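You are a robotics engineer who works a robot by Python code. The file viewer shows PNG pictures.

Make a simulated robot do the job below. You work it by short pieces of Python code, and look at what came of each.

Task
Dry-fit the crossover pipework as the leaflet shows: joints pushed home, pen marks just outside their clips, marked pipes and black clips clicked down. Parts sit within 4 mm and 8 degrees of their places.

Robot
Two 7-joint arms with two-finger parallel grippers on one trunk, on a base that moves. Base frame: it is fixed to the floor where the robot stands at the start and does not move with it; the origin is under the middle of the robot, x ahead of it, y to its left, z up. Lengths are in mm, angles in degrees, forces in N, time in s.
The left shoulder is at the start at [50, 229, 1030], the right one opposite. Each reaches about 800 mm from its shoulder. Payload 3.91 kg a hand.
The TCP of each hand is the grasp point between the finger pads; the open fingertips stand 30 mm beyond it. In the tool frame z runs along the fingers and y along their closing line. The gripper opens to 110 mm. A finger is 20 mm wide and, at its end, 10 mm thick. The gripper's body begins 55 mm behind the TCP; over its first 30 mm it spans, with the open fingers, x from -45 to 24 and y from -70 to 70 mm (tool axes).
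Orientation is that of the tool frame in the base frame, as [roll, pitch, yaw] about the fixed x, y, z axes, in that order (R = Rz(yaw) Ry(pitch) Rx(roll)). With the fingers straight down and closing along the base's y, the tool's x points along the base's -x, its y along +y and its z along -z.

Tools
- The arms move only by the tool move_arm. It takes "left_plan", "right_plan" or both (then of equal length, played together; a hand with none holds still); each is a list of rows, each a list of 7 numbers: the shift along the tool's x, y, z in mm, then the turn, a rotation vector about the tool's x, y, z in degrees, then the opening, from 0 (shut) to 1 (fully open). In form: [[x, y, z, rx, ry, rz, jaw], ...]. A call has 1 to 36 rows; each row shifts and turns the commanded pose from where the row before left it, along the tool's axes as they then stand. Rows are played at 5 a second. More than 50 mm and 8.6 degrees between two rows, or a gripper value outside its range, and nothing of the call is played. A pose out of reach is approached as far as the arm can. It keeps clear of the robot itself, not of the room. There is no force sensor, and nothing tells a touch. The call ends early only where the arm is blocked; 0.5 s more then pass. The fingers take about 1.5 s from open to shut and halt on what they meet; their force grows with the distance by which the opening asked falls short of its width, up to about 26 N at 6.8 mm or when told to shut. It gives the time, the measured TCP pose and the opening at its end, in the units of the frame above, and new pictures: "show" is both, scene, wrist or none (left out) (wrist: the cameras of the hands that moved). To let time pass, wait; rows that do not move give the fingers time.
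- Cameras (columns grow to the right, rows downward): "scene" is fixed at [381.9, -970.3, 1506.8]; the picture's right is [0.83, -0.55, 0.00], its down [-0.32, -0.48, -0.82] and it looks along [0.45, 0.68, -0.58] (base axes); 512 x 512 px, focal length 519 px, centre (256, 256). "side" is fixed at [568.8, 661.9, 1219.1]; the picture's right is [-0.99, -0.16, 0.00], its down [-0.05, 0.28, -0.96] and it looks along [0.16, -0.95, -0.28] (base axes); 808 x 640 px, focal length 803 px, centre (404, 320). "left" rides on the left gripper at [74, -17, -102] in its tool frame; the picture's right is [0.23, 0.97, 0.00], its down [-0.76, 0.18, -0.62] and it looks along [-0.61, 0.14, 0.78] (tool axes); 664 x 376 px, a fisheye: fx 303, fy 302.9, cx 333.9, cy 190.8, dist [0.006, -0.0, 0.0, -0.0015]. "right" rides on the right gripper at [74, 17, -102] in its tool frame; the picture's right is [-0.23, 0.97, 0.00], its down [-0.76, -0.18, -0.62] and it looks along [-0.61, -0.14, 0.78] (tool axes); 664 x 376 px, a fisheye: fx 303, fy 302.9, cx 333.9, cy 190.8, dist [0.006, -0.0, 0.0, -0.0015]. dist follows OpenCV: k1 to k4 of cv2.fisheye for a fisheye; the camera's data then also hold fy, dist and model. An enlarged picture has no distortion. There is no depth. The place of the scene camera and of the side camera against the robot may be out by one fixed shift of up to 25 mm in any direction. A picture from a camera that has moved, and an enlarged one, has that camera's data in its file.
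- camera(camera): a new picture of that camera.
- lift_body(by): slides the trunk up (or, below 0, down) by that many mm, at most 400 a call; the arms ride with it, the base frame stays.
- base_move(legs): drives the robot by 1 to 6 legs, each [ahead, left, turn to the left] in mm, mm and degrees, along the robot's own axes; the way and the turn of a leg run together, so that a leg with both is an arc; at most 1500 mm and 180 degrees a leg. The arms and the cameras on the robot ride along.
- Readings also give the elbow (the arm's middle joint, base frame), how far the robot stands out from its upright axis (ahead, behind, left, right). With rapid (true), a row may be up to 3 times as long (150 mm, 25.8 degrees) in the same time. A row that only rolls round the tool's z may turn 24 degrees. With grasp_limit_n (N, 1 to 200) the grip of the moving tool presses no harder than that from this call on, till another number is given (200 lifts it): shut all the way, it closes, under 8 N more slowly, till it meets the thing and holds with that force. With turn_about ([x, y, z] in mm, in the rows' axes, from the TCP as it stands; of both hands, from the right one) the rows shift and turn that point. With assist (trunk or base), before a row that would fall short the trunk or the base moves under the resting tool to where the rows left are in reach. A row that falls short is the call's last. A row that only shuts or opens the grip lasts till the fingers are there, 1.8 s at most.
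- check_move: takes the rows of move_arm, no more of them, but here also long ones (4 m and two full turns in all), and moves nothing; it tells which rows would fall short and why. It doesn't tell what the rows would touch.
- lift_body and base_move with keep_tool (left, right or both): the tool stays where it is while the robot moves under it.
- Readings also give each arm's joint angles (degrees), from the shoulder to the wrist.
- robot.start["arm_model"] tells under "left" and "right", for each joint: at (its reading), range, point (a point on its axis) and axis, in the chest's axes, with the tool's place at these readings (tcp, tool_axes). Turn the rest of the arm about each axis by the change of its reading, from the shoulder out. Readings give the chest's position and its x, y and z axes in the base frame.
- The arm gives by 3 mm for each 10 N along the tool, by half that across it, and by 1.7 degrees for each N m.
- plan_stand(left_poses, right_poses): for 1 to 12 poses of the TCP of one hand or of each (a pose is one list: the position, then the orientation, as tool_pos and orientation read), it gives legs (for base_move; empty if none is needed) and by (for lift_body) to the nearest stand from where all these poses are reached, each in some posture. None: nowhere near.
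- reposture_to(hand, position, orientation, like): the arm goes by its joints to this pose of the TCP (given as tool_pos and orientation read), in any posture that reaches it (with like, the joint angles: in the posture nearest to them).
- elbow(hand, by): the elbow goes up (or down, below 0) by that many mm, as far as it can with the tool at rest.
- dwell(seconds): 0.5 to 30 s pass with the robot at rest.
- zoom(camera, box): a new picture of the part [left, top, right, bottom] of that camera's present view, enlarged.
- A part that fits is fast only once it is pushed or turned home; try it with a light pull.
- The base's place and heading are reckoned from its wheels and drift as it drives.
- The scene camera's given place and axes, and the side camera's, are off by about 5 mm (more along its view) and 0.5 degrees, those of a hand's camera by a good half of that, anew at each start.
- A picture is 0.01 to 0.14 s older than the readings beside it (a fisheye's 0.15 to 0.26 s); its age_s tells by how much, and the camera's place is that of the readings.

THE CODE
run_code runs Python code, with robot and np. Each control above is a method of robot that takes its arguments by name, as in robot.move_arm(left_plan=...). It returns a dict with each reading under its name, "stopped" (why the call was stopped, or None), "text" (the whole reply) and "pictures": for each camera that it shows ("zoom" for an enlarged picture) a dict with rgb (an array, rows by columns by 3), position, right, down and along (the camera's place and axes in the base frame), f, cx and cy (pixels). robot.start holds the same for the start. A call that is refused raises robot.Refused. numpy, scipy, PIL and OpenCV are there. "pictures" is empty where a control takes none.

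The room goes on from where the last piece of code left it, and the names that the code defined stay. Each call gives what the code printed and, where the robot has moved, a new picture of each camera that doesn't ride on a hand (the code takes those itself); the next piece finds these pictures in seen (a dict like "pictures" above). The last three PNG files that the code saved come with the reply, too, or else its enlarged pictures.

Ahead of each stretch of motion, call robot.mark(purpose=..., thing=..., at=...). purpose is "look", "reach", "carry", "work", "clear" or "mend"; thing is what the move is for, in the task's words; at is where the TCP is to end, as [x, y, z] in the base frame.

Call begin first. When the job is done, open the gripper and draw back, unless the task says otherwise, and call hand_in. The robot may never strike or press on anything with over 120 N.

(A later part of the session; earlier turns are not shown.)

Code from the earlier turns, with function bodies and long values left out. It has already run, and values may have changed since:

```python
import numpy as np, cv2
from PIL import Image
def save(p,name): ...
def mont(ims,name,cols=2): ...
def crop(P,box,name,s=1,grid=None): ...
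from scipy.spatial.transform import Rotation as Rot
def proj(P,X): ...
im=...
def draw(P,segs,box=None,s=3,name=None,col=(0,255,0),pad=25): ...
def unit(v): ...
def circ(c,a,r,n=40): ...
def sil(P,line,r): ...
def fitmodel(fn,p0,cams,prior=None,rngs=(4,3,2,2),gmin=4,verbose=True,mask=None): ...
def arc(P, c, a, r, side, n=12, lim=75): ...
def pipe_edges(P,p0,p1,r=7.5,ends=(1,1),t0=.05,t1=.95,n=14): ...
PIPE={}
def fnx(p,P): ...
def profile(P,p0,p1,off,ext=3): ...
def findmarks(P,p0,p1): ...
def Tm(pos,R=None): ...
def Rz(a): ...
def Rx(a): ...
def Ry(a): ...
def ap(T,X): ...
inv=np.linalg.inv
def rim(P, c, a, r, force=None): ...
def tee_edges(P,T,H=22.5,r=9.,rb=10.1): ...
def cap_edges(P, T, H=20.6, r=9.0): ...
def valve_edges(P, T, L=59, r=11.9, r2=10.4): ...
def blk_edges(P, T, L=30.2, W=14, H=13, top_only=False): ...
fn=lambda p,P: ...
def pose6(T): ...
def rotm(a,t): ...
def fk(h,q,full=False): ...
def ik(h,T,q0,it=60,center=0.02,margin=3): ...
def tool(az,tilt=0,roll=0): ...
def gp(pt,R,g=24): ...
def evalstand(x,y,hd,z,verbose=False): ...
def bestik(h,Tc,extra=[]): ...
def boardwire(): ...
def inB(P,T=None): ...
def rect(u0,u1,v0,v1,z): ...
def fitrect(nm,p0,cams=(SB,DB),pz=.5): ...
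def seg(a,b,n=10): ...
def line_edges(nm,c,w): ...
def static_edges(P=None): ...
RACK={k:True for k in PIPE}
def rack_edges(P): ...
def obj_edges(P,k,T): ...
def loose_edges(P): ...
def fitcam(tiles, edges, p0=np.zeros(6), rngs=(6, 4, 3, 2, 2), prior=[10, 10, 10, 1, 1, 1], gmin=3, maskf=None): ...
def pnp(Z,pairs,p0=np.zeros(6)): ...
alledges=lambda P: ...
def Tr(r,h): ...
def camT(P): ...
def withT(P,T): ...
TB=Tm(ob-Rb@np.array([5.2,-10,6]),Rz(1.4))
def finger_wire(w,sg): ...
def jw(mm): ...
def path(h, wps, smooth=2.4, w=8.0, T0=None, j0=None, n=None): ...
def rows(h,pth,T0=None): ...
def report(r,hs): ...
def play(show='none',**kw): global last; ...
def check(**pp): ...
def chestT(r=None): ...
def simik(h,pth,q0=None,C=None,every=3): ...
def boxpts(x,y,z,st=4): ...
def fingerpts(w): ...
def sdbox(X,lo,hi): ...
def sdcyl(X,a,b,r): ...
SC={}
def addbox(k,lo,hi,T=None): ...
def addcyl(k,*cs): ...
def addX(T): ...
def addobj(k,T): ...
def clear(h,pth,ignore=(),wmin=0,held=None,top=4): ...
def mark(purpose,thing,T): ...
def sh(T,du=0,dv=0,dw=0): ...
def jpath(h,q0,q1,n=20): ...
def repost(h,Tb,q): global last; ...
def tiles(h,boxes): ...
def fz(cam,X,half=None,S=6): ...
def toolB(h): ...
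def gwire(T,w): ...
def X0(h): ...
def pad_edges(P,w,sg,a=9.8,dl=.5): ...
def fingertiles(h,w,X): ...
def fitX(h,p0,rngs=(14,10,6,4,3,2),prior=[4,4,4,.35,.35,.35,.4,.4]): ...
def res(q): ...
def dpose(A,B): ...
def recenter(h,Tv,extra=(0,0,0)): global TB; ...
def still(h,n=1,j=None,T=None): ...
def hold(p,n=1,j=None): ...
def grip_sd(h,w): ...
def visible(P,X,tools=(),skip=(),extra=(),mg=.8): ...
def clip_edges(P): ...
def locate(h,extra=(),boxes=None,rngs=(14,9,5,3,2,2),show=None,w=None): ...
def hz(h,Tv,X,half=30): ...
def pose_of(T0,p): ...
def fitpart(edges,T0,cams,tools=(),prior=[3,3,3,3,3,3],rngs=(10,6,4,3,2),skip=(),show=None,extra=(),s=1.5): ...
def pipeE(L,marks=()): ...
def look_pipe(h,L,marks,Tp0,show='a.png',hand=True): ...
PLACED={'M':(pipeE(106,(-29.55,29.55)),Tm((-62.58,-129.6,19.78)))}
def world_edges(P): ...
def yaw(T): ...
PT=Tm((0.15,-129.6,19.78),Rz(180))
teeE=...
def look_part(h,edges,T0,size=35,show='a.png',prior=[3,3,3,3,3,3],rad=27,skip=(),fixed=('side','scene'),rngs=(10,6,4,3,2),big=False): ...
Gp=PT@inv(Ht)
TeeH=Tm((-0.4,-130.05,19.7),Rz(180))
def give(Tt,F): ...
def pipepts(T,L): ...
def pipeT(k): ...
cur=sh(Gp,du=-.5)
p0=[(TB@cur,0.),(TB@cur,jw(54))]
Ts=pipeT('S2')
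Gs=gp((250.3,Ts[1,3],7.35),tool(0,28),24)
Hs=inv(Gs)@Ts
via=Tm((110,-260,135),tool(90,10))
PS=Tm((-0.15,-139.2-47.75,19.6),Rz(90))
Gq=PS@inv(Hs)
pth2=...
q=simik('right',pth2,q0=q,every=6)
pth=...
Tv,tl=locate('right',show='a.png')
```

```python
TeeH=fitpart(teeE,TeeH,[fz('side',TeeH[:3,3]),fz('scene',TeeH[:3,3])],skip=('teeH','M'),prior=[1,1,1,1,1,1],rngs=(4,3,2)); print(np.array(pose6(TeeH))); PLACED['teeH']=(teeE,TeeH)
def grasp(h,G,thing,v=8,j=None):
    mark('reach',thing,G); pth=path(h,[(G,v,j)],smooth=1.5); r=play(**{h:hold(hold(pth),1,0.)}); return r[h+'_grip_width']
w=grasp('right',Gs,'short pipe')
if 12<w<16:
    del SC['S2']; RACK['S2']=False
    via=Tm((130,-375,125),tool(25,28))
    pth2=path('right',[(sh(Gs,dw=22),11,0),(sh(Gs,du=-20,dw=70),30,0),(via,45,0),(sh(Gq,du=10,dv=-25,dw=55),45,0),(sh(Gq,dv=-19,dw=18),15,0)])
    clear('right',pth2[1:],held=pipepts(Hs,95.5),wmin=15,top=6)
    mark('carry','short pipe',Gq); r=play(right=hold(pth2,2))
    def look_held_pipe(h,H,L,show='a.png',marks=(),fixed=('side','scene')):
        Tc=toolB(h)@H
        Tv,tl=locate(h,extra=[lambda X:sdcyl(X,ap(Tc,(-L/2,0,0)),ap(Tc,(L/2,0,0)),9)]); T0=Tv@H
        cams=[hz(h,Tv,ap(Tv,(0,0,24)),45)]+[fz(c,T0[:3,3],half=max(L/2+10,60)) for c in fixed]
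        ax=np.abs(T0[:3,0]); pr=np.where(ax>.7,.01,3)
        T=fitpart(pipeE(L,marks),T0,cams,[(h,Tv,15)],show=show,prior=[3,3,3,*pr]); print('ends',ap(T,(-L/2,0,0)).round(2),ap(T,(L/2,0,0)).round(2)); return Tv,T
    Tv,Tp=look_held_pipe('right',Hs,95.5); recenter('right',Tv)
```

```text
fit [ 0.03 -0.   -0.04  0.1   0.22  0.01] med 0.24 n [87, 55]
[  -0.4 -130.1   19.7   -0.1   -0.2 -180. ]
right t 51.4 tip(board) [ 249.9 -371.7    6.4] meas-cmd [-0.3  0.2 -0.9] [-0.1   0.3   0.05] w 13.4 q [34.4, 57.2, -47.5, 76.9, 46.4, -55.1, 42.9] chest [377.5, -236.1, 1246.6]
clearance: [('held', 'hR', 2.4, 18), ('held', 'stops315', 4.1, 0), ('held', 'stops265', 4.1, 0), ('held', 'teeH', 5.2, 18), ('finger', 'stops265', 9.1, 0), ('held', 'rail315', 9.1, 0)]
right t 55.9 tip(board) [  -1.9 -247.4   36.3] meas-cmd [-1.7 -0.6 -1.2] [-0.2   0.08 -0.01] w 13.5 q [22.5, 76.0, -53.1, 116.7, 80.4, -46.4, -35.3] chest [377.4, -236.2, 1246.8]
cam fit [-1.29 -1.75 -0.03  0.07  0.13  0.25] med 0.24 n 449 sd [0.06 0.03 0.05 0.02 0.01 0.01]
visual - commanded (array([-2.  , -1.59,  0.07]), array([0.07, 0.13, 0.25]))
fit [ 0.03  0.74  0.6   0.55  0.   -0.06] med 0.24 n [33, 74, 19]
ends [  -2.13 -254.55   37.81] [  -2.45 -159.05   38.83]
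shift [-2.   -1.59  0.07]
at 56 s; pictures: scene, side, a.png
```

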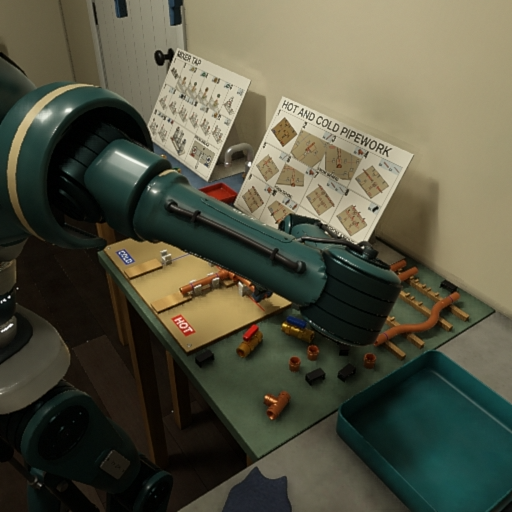

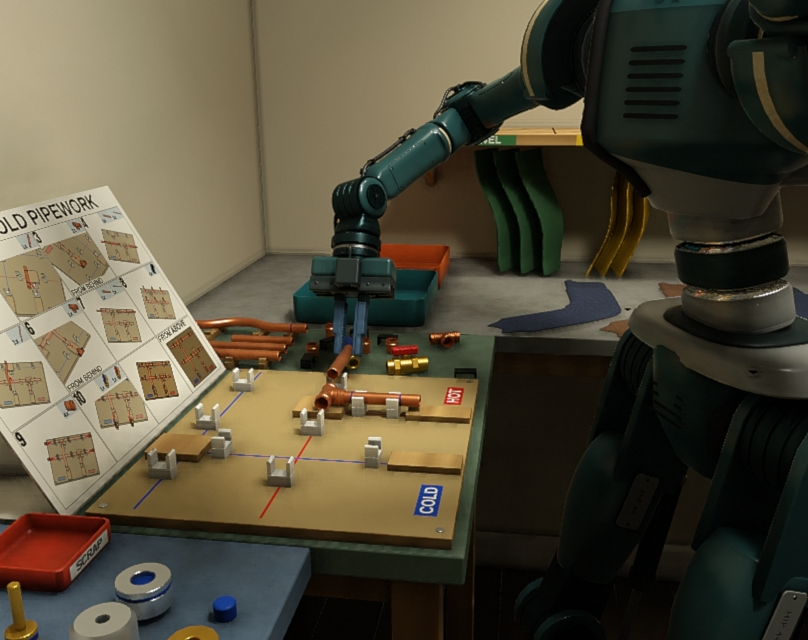

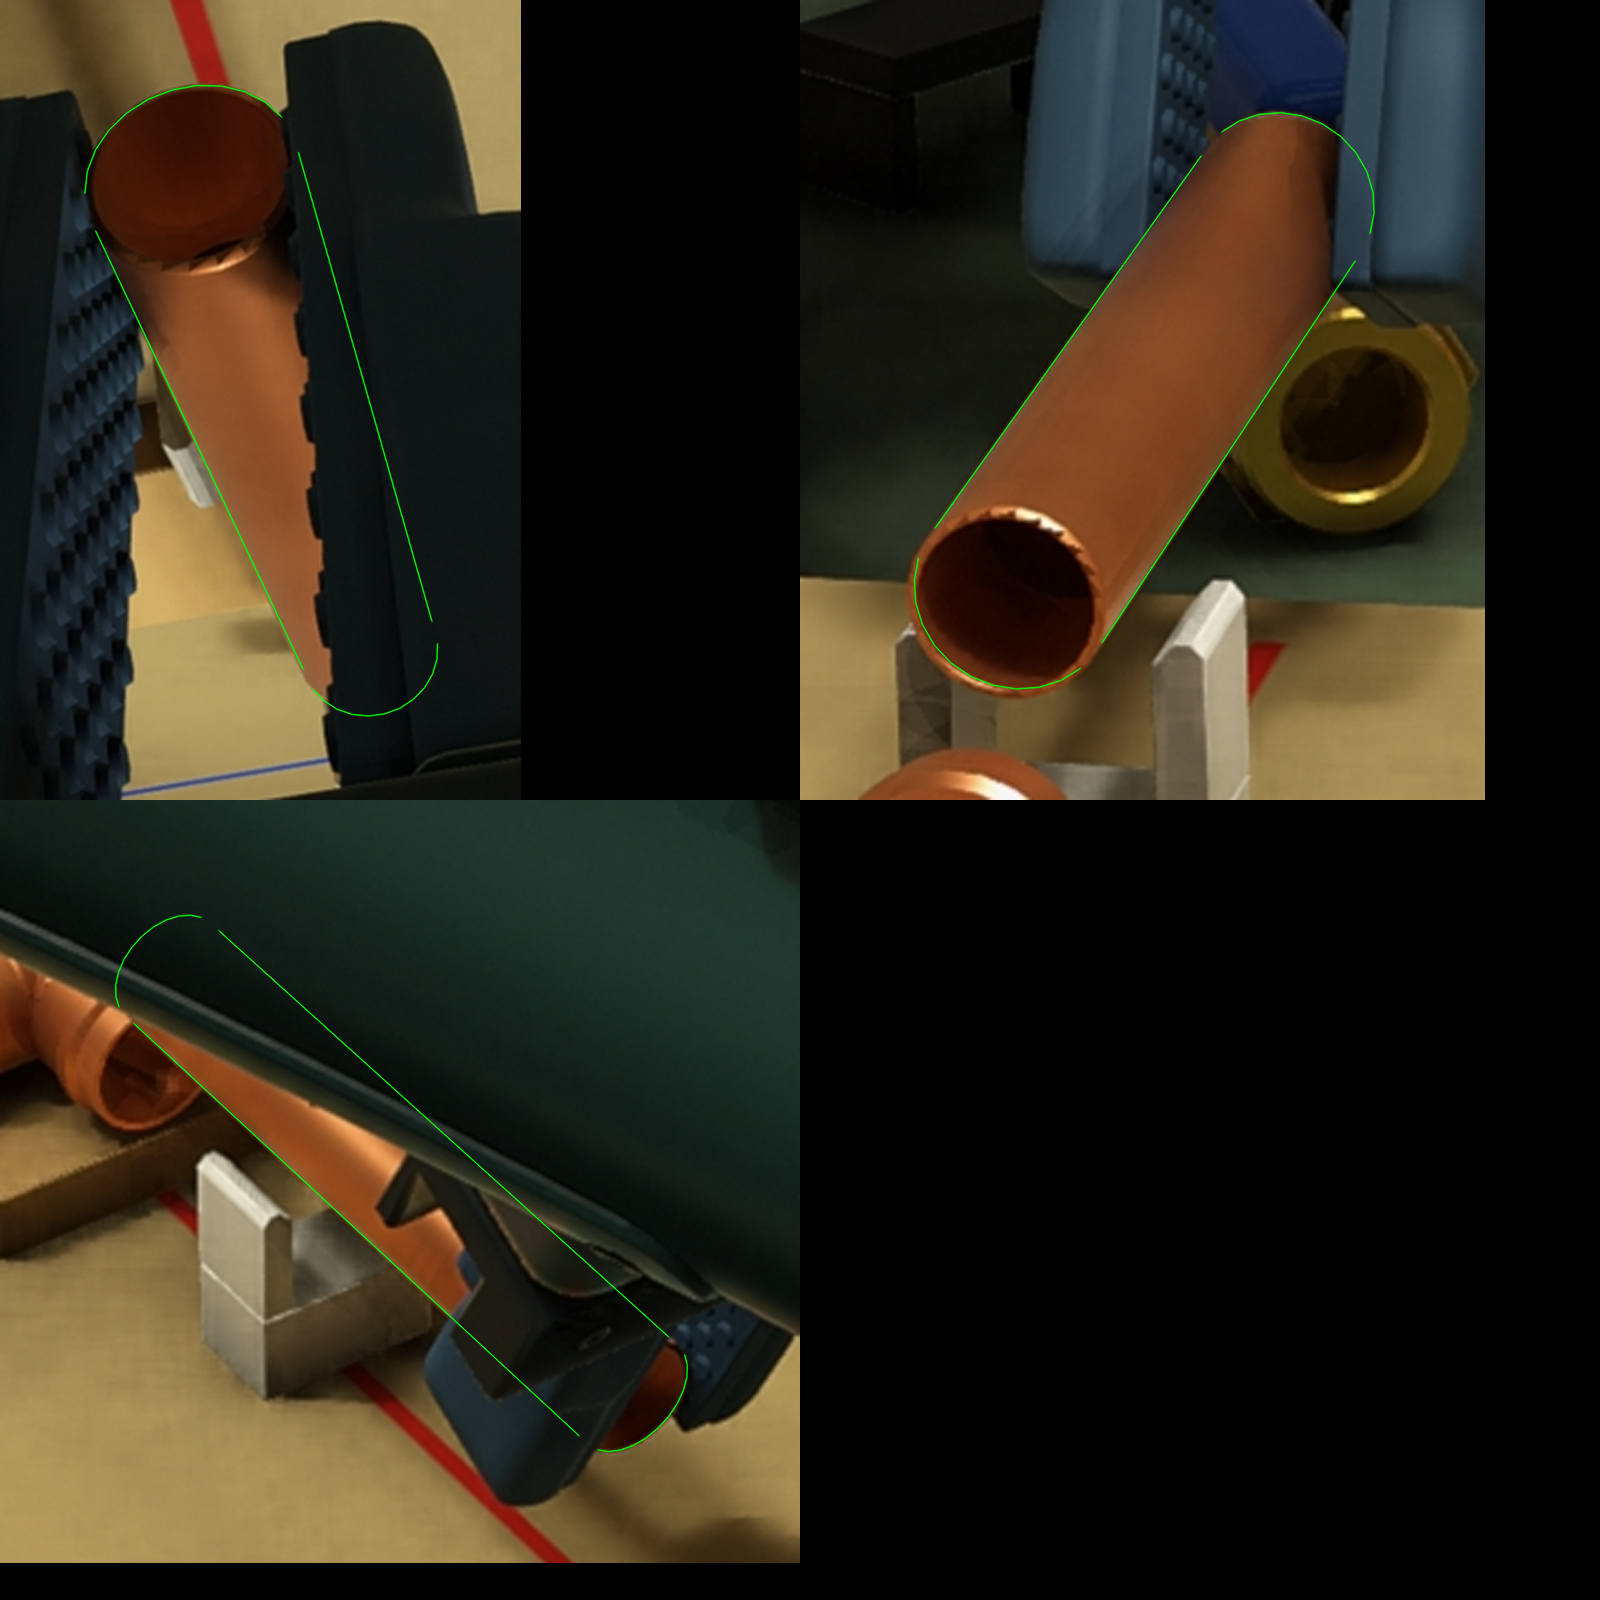

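```python
def pipe_from(e0,e1,R0):
    e0=np.array(e0,float);e1=np.array(e1,float); a=unit(e1-e0); c=np.cross(R0[:,0],a); R=Rot.from_rotvec(c).as_matrix()@R0; return Tm((e0+e1)/2,R)
def seat(h,Gd,d,pre,F=27,pull=6.5,v=3.5):
    d=np.array(d,float)
    wp=[(T,vv,0) for T,vv in pre]+[(Gd,v,0),(give(Gd,F*d),2.5,0)]
    p=hold(path(h,wp,smooth=1.2),2)
    p+=hold(path(h,[(give(Gd,-pull*d),3,0)],smooth=1,T0=p[-1][0],j0=0),2)
    return p
Tp=pipe_from((-2.13,-254.55,37.8),(-2.3,-159.05,38.3),Tp[:3,:3])
Hs=inv(toolB('right'))@Tp; PS=Tm((-0.15,-139.25-47.75,19.6),Rz(90)); Gq=PS@inv(Hs)
print(np.array(pose6(Gq)),np.array(pose6(toolB('right'))))
```

```text
[  -0.3 -239.6   40.7 -179.9   27.7  -90.1] [  -2.2 -259.5   58.9 -180.    28.   -90. ]
at 56 s; pictures: none, as the robot has not moved
```

```python
pth=seat('right',Gq,(0,1,0),[(sh(Gq,dv=-17.5,dw=12),4),(sh(Gq,dv=-17,dw=.2),4),(sh(Gq,dv=-11),3)])
mark('work','short pipe',Gq); r=play(right=pth)
Tv,Tp=look_held_pipe('right',Hs,95.5)
print('target ends',ap(PS,(-47.75,0,0)),ap(PS,(47.75,0,0)))
```

```text
right t 60.4 tip(board) [   0.2 -228.6   19.3] meas-cmd [ 0.5  1.1 -0.5] [0.09 0.21 0.09] w 13.5 q [23.1, 70.5, -54.0, 113.9, 76.1, -47.8, -33.4] chest [377.4, -236.1, 1246.8]
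cam fit [ 1.6   0.48 -1.1   0.31  0.24  0.34] med 0.24 n 321 sd [0.06 0.04 0.04 0.02 0.01 0.01]
visual - commanded (array([ 0.54,  1.02, -0.49]), array([0.31, 0.24, 0.34]))
fit [ 0.37 -0.13 -0.09 -0.06  0.   -0.39] med 0.06 n [23, 34, 10]
ends [   0.47 -235.14   19.39] [   0.54 -139.64   19.82]
target ends [  -0.15 -234.75   19.6 ] [  -0.15 -139.25   19.6 ]
at 60 s; pictures: scene, side, a.png
```

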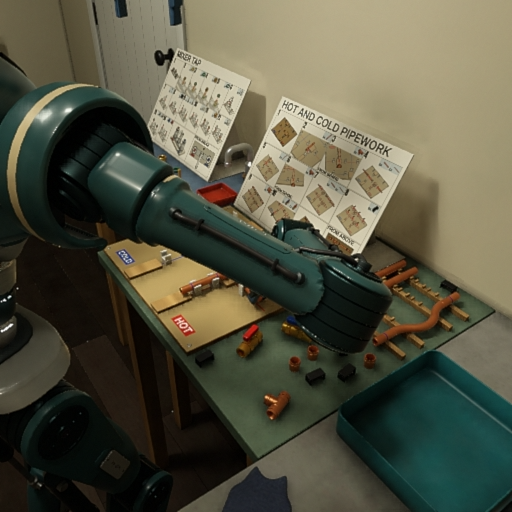

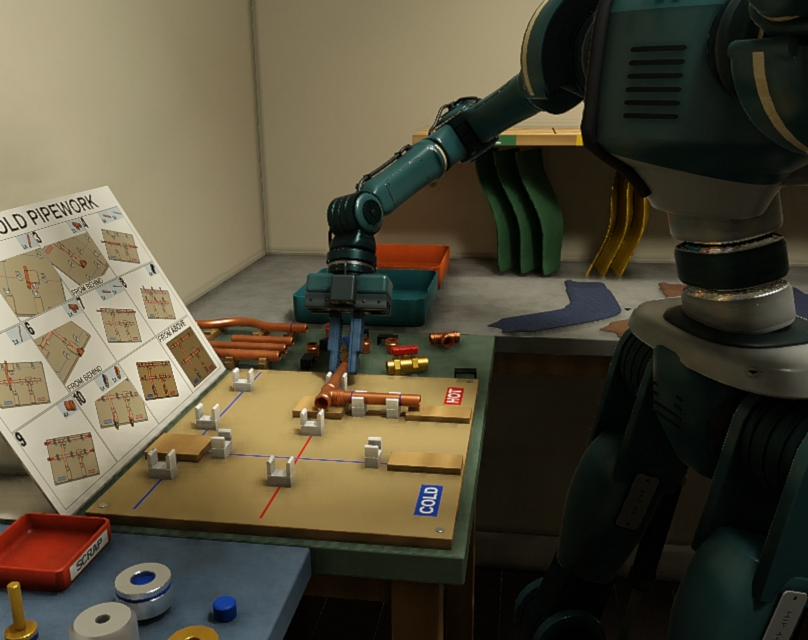

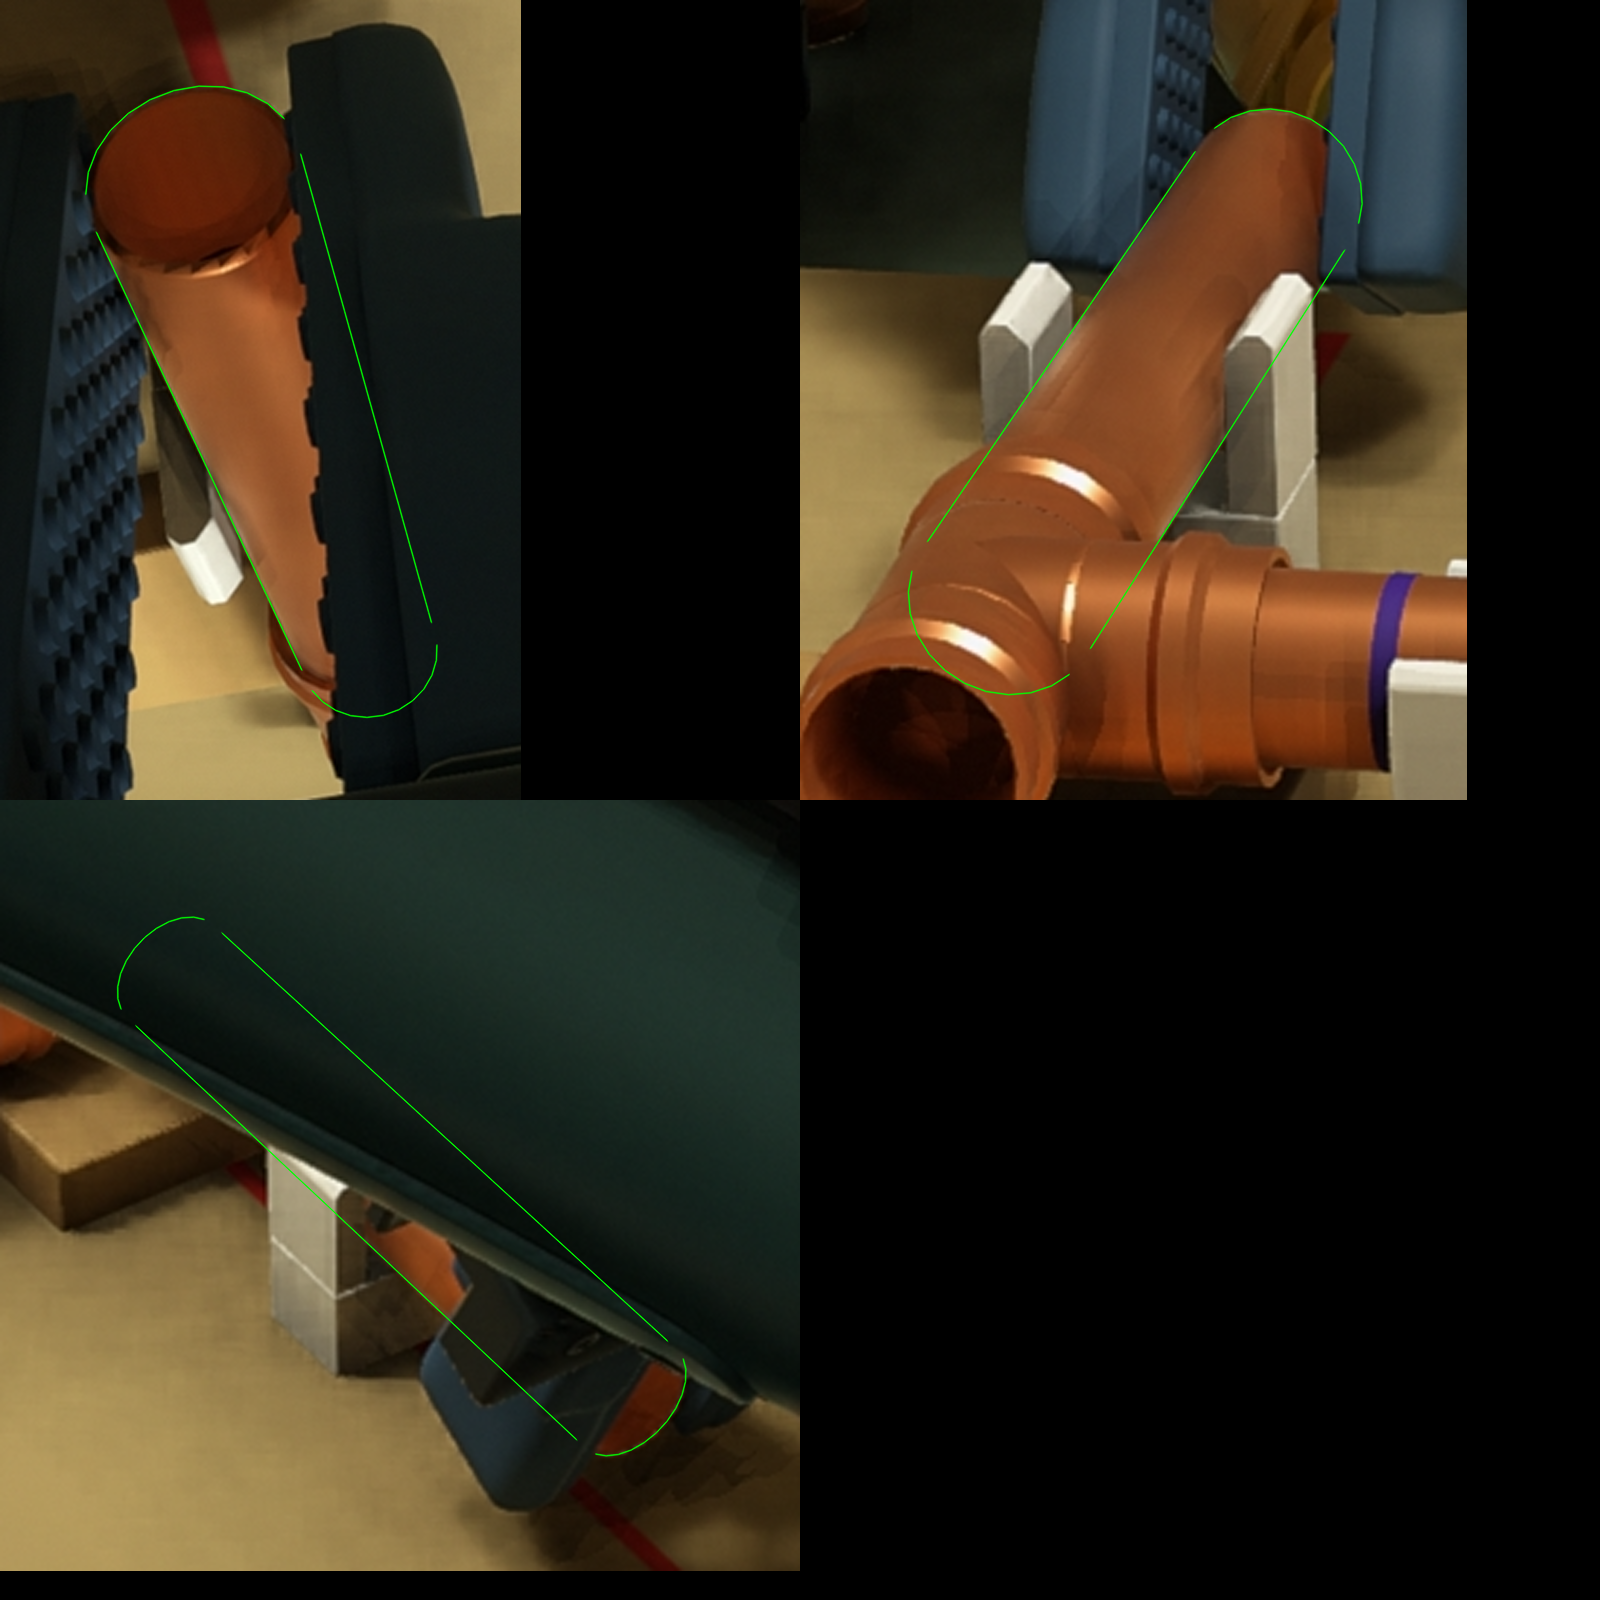

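```python
r=play(right=hold(path('right',[(give(Gq,(0,-9.5,0)),2,0)],smooth=1),1))
Tv,Tp=look_held_pipe('right',Hs,95.5,show=None)
save(fz('side',Tp[:3,3]),'a.png')
```

```text
right t 61.1 tip(board) [   0.  -231.3   19.4] meas-cmd [ 0.3 -0.9 -0.6] [-0.01  0.21  0.09] w 13.5 q [23.1, 70.8, -53.9, 114.0, 76.3, -47.7, -33.5] chest [377.4, -236.2, 1246.8]
cam fit [ 1.65 -0.54 -0.25  0.24  0.26  0.35] med 0.25 n 325 sd [0.06 0.04 0.05 0.02 0.01 0.01]
visual - commanded (array([ 0.54, -0.11,  0.19]), array([0.24, 0.26, 0.35]))
fit [ 0.35 -0.04 -0.07  0.04  0.   -0.34] med 0.04 n [25, 36, 10]
ends [   0.49 -236.76   20.19] [   0.48 -141.26   20.66]
at 61 s; pictures: scene, side, a.png
```

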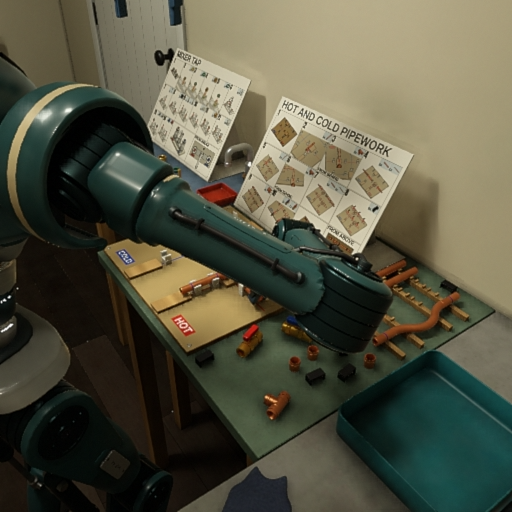

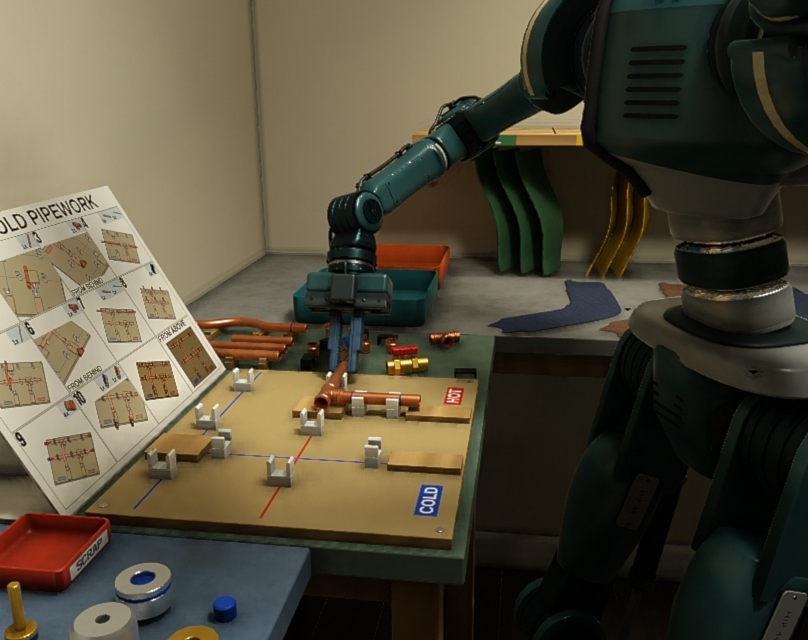

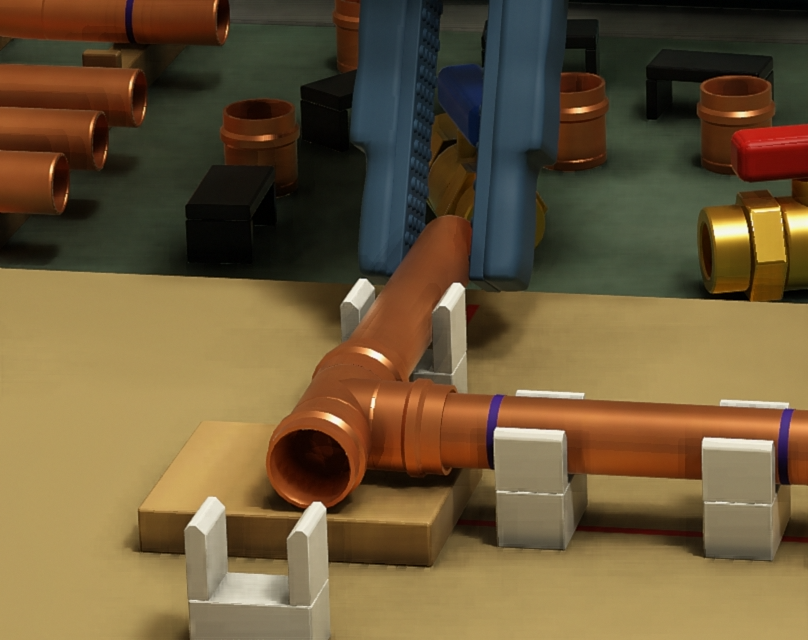

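```python
recenter('right',Tv); Hs=inv(toolB('right'))@Tp
PS=Tm((0.15,-139.6-47.75,19.6),Rz(90)); Gq=PS@inv(Hs)
print(np.array(pose6(Gq)),np.array(pose6(toolB('right'))))
mark('mend','short pipe',Gq)
pth=seat('right',Gq,(0,1,0),[(sh(Gq,dv=-17.5,dw=.2),5),(sh(Gq,dv=-17.4,dw=.2),.15),(sh(Gq,dv=-11),3)],F=25,pull=4)
r=play(right=pth)
Tv,Tp=look_held_pipe('right',Hs,95.5,show=None)
Tq=fitpart(teeE,TeeH,[fz('side',TeeH[:3,3])],skip=('teeH','M'),prior=[1,.3,1,1,1,1],rngs=(4,3,2),show='a.png',extra=[lambda X:sdcyl(X,(0,-235,19.6),(0,-153,19.6),7.5)]); print(np.array(pose6(Tq)))
```

```text
shift [ 0.54 -0.11  0.19]
[  -0.2 -239.8   40.8 -179.6   27.4  -89.9] [   0.3 -241.6   41.4 -179.9   27.7  -90.1]
right t 65.2 tip(board) [  -1.5 -229.5   19.3] meas-cmd [-1.5  0.  -0.4] [0.18 0.03 0.16] w 13.5 q [23.0, 70.4, -53.8, 114.2, 75.1, -48.0, -32.7] chest [377.4, -236.1, 1246.8]
cam fit [ 1.2   0.3  -0.79  0.24  0.07  0.36] med 0.25 n 316 sd [0.06 0.04 0.05 0.02 0.01 0.01]
visual - commanded (array([ 0.32,  0.73, -0.31]), array([0.24, 0.07, 0.36]))
fit [ 0.23 -0.1  -0.03 -0.12  0.   -0.32] med 0.1 n [23, 35, 10]
ends [   0.48 -235.25   19.56] [   0.4  -139.75   19.75]
fit [ 0.57  0.09 -0.28 -0.16 -0.14  0.72] med 0.26 n [81]
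[   0.2 -130.    19.4    0.1   -0.1 -179.3]
at 65 s; pictures: scene, side, a.png
```

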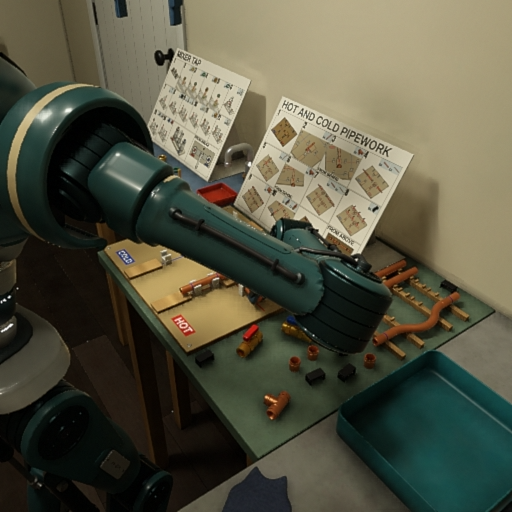

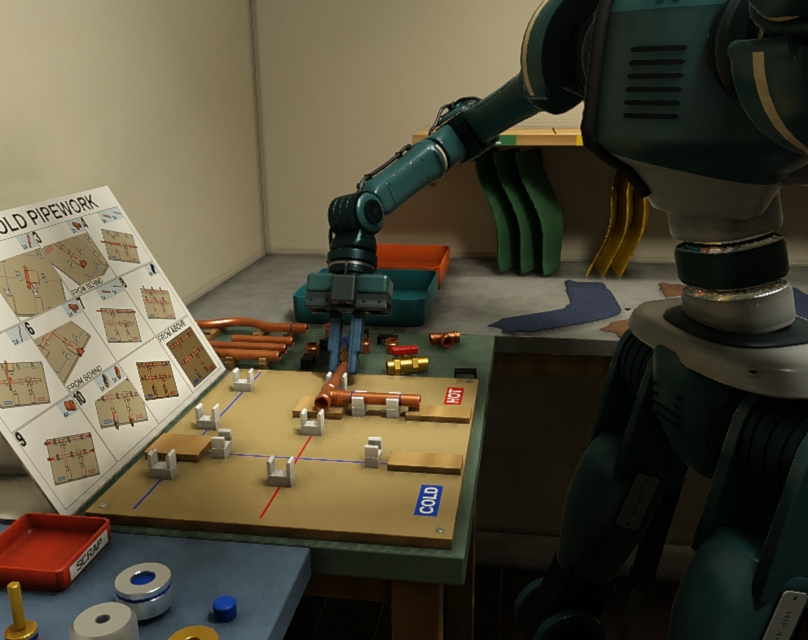

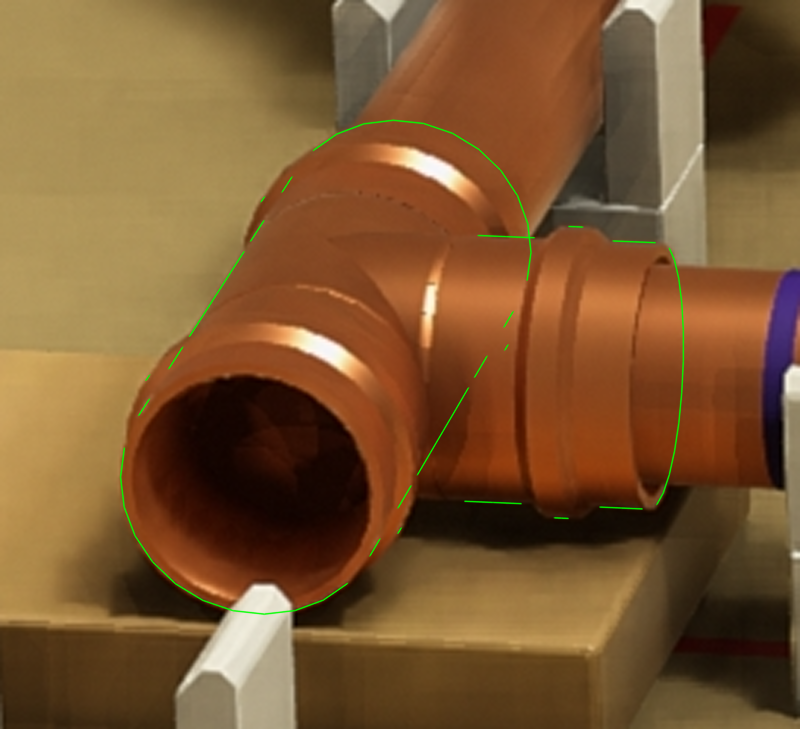

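```python
import os,glob
fs=sorted(glob.glob('*_zoom.png'),key=lambda f:int(f.split('_')[0])); print(len(fs),fs[-5:])
im=Image.open(fs[-1]); print(im.info)
```

```text
0 []
Traceback (most recent call last):
  File "code59", line 3, in <module>
    im=Image.open(fs[-1]); print(im.info)
                  ~~^^^^
IndexError: list index out of range
at 65 s; pictures: none, as the robot has not moved
```

```python
def ring_fit(P,c0,a,r,side=1,lim=55,rng=2.5):
    a=np.array(a,float); fn=lambda p,P:[arc(P,np.array(c0,float)+a*p[0],a,r,side,n=24,lim=lim)]
    return fitmodel(fn,[0.],[P],rngs=(rng,1.5),gmin=2)[0]
Zs=fz('side',(-10,-130,20))
def teeE2(P,T):
    E=teeE(P,T); c=T[:3,3]
    for d in((1,0,0),(0,1,0),(0,-1,0)):
        a=T[:3,:3]@np.array(d,float)
        if (P['position']-c)@a>0: E.append(arc(P,c+a*22.95,a,9.05,1,n=12,lim=70))
        E.append(arc(P,c+a*9.0,a,9.13,1,n=8,lim=35))
    return E
im1=draw(Zs,teeE2(Zs,TeeH)+pipeE(106,(-29.55,29.55))(Zs,PLACED['M'][1])[4:],[250,200,560,430],4)
save(im1,'a.png')
Tq=fitpart(teeE2,TeeH,[Zs],skip=('teeH','M'),prior=[1,1,1,1,1,1],rngs=(4,3,2),show='b.png',extra=[lambda X:sdcyl(X,(0,-235,19.6),(0,-153,19.6),7.5)]); print(np.array(pose6(Tq)))
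```

```text
fit [ 0.31  0.97  0.14 -0.14 -0.3   0.68] med 0.26 n [125]
[  -0.1 -129.1   19.8    0.     0.1 -179.3]
at 65 s; pictures: a.png, b.png
```

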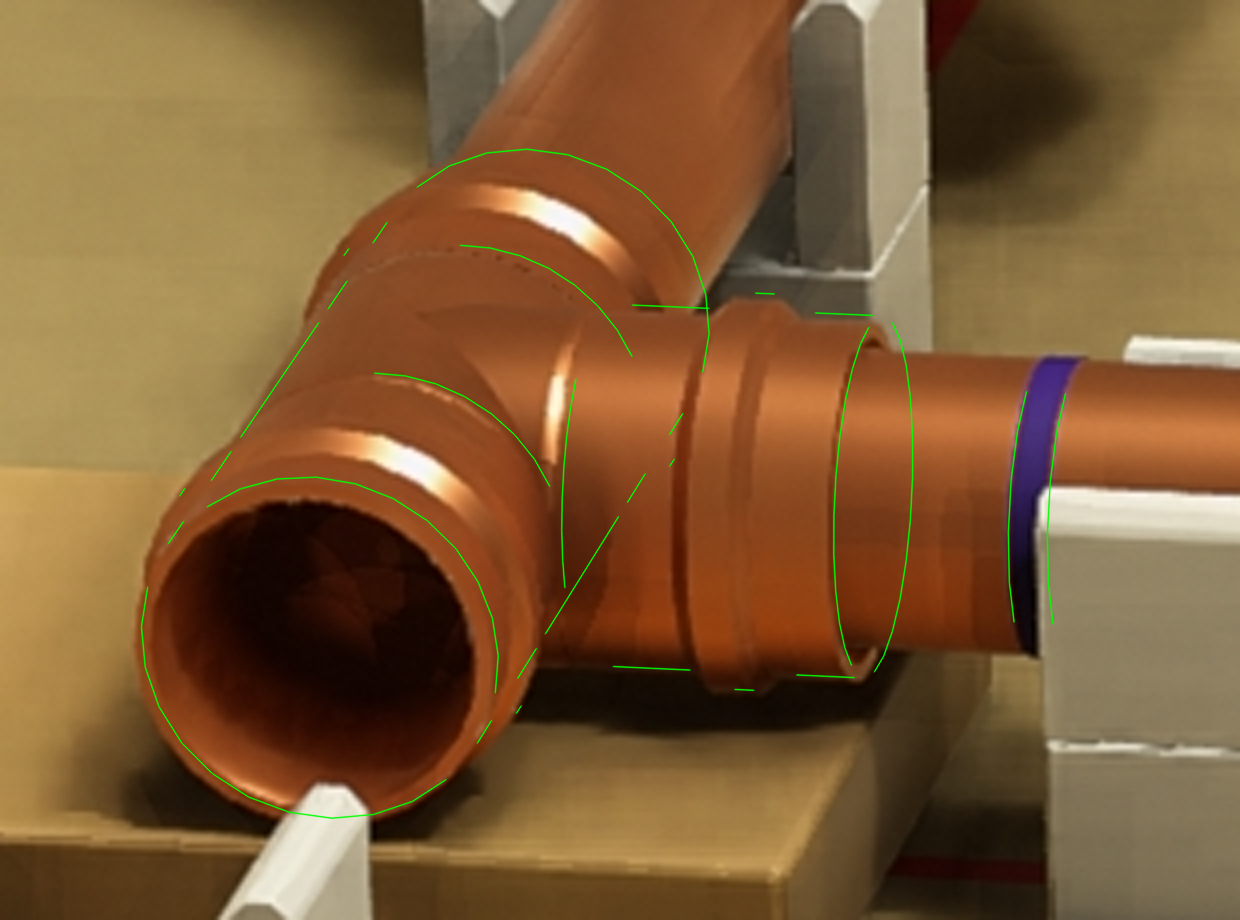

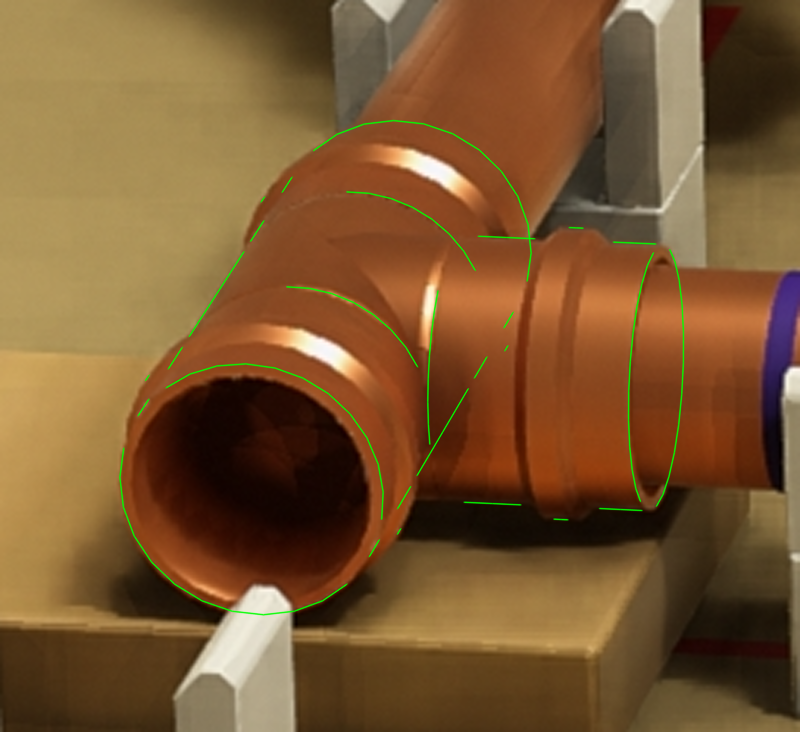

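```python
addcyl('S2',((0.45,-235.2,19.6),(0.4,-139.7,19.6),7.5))
def release(h,cur,mm,thing):
    mark('clear',thing,cur); return play(**{h:[(TB@cur,0.),(TB@cur,jw(mm))]})
cur=Gq
Tl=pipeT('L2'); Gl=gp((Tl[0,3],Tl[1,3],7.35),tool(0,28),24); Hl=inv(Gl)@Tl
pth=path('right',[(sh(cur,dv=-12,dw=40),18,jw(22)),(Tm((90,-320,115),tool(40,28)),45,jw(22)),(sh(Gl,du=-25,dw=52),45,jw(22)),(sh(Gl,du=-9,dw=20),16,jw(22))],T0=TB@cur,j0=jw(22))
clear('right',pth+[(TB@Gl,jw(22))],top=6)
release('right',cur,22,'short pipe')
mark('reach','long pipe',Gl); r=play(right=hold(pth,2))
Tv,tl=locate('right'); recenter('right',Tv)
cams=[fz('side',(-10,-150,20)),fz('scene',(-10,-160,20))]
Tq=fitpart(teeE2,TeeH,cams,skip=('teeH','M'),prior=[1,1,1,1,1,1],rngs=(4,3,2),show='a.png'); print(np.array(pose6(Tq)))
Tp=fitpart(pipeE(95.5),Tm((0.4,-187.4,19.6),Rz(90)),cams,skip=('S2',),prior=[1,1,1,1,.01,1],rngs=(4,3,2),show='b.png'); print(ap(Tp,(-47.75,0,0)),ap(Tp,(47.75,0,0)))
Tp=fitpart(pipeE(106,(-29.55,29.55)),PLACED['M'][1],[fz('side',(-60,-130,20)),fz('scene',(-60,-130,20))],skip=('M',),prior=[1,1,1,.01,1,1],rngs=(4,3,2)); print(ap(Tp,(-53,0,0)),ap(Tp,(53,0,0)))
```

```text
clearance: [('finger', 'S2', 3.1, 0), ('finger', 'L2', 3.5, 19), ('finger', 'L1', 4.5, 19), ('finger', 'S1', 7.7, 19), ('finger', 'table', 9.6, 19), ('finger', 'board', 13.2, 0)]
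right t 65.9 tip(board) [  -0.1 -228.2   18.6] meas-cmd [-0.1  0.5 -0.9] [0.18 0.03 0.06] w 21.6 q [22.9, 70.4, -53.9, 114.4, 74.9, -48.0, -32.4] chest [377.5, -236.2, 1246.8]
right t 70.2 tip(board) [ 217.2 -337.    26.4] meas-cmd [ 0.6  0.3 -0.9] [0.17 0.3  0.09] w 21.6 q [32.4, 58.7, -46.7, 88.9, 42.0, -61.6, 52.1] chest [377.4, -236.2, 1246.3]
cam fit [1.19 0.72 0.56 0.23 0.16 0.22] med 0.25 n 220 sd [0.05 0.06 0.06 0.03 0.03 0.02]
visual - commanded (array([1.03, 1.52, 0.16]), array([0.23, 0.16, 0.22]))
shift [1.03 1.52 0.16]
fit [ 0.35  0.67  0.08 -0.35 -0.41  0.52] med 0.29 n [125, 47]
[  -0.  -129.4   19.7    0.3    0.2 -179.5]
fit [ 0.16 -0.26 -0.25 -0.44 -0.   -0.29] med 0.22 n [43, 44]
[   0.32 -235.4    19.72] [   0.8  -139.91   18.99]
fit [ 0.   -0.09 -0.03  0.   -0.04 -0.04] med 0.23 n [84, 82]
[-115.58 -129.65   19.71] [  -9.58 -129.72   19.78]
at 70 s; pictures: scene, side, a.png, b.png
```

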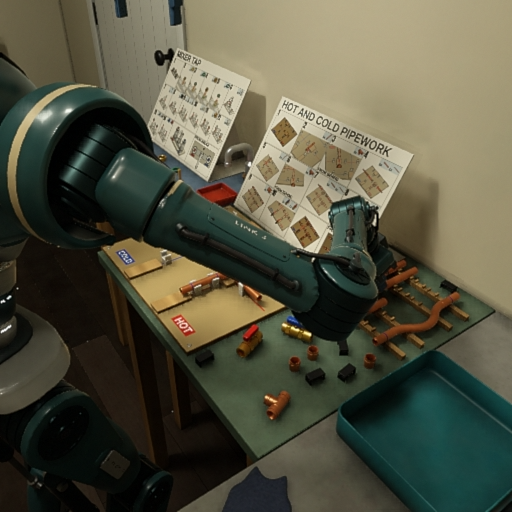

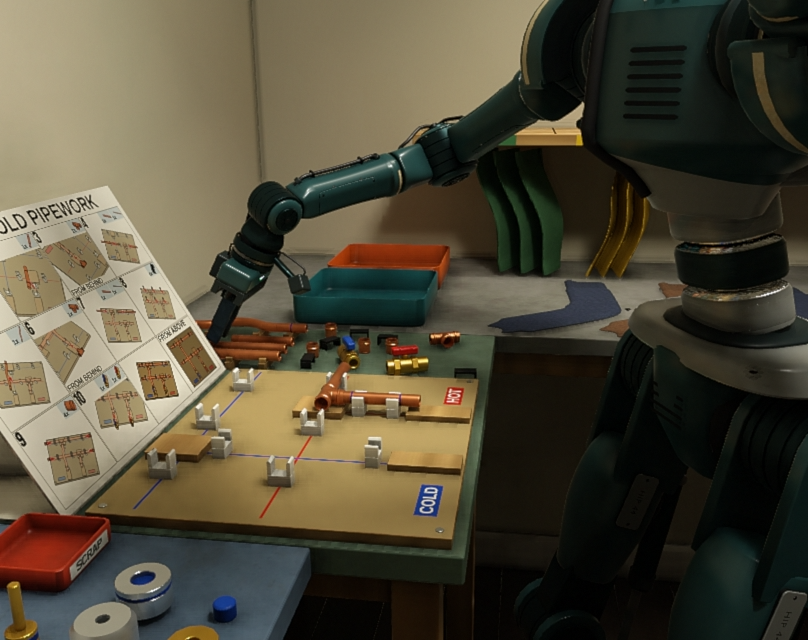

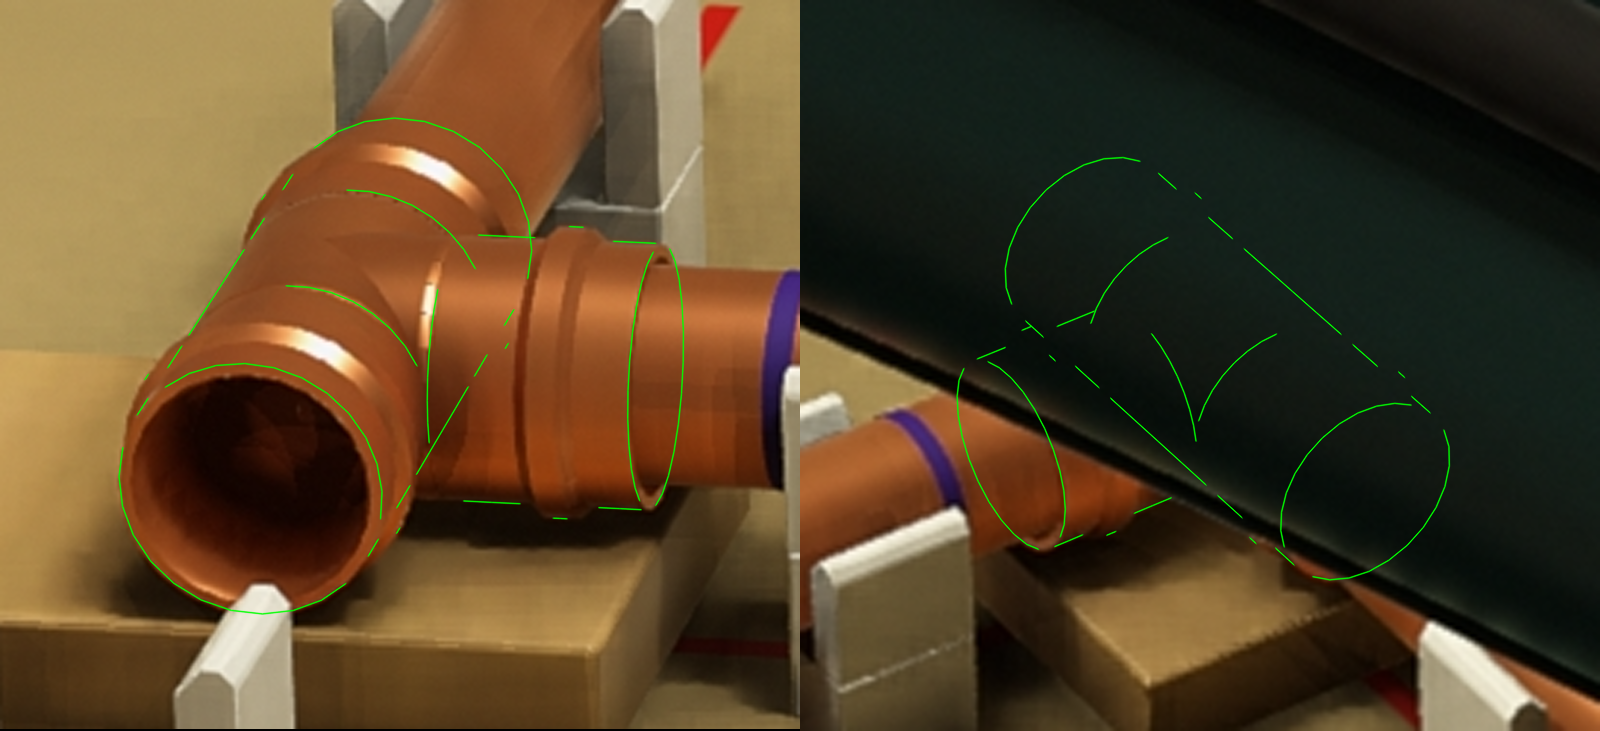

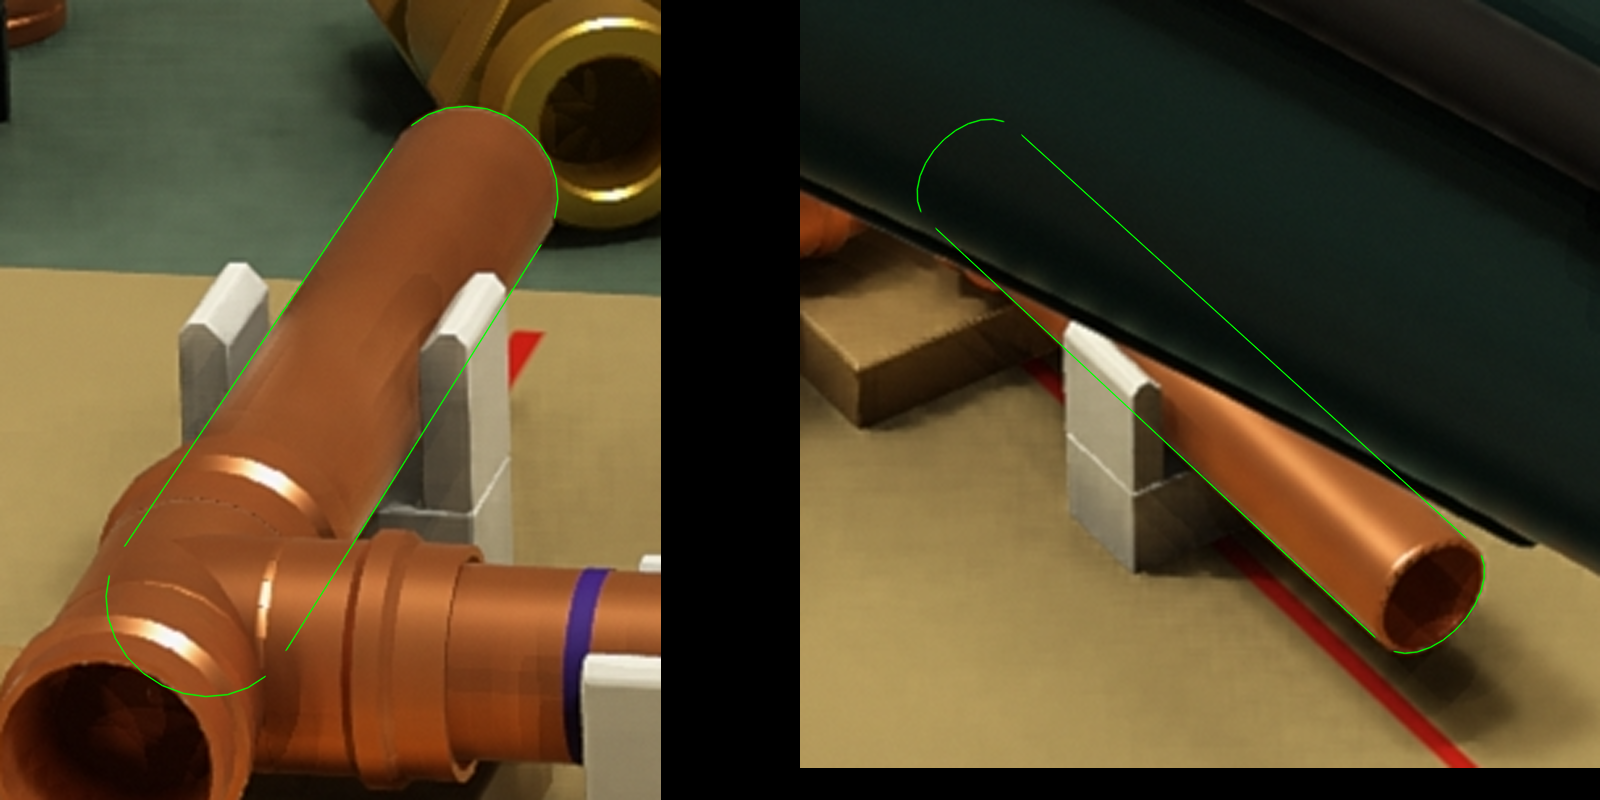

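```python
Zc=cams[1]; Zd=cams[0]
def br(P,T):
    a=T[:3,0]; c=T[:3,3]
    return [e for e in sil(P,[c+a*s for s in np.linspace(19.3,22.6,6)],9.13)+sil(P,[c+a*s for s in np.linspace(10,14,6)],9.13)+sil(P,[c+a*s for s in np.linspace(16.3,17.5,4)],10.0)]+[circ(c+a*22.95,a,9.13,60)]
hA=Tm((-0.05,-129.25,19.78),Rz(180.6)); hB=Tm((0.2,-130.0,19.4),Rz(180.7))
c=proj(Zc,np.array([-18,-130,14.])); box=[c[0]-45,c[1]-30,c[0]+45,c[1]+25]
Zg=dict(Zc); Zg['rgb']=np.clip((Zc['rgb']/255.)**.7*290,0,255).astype(np.uint8)
pm=pipeE(106,(-29.55,29.55))(Zc,PLACED['M'][1])[:2]
mont([draw(Zg,br(Zc,hA)+pm,box,10),draw(Zg,br(Zc,hB)+pm,box,10),crop(Zg,box,None,s=10)],'a.png',2)
```

```text
at 70 s; pictures: a.png
```

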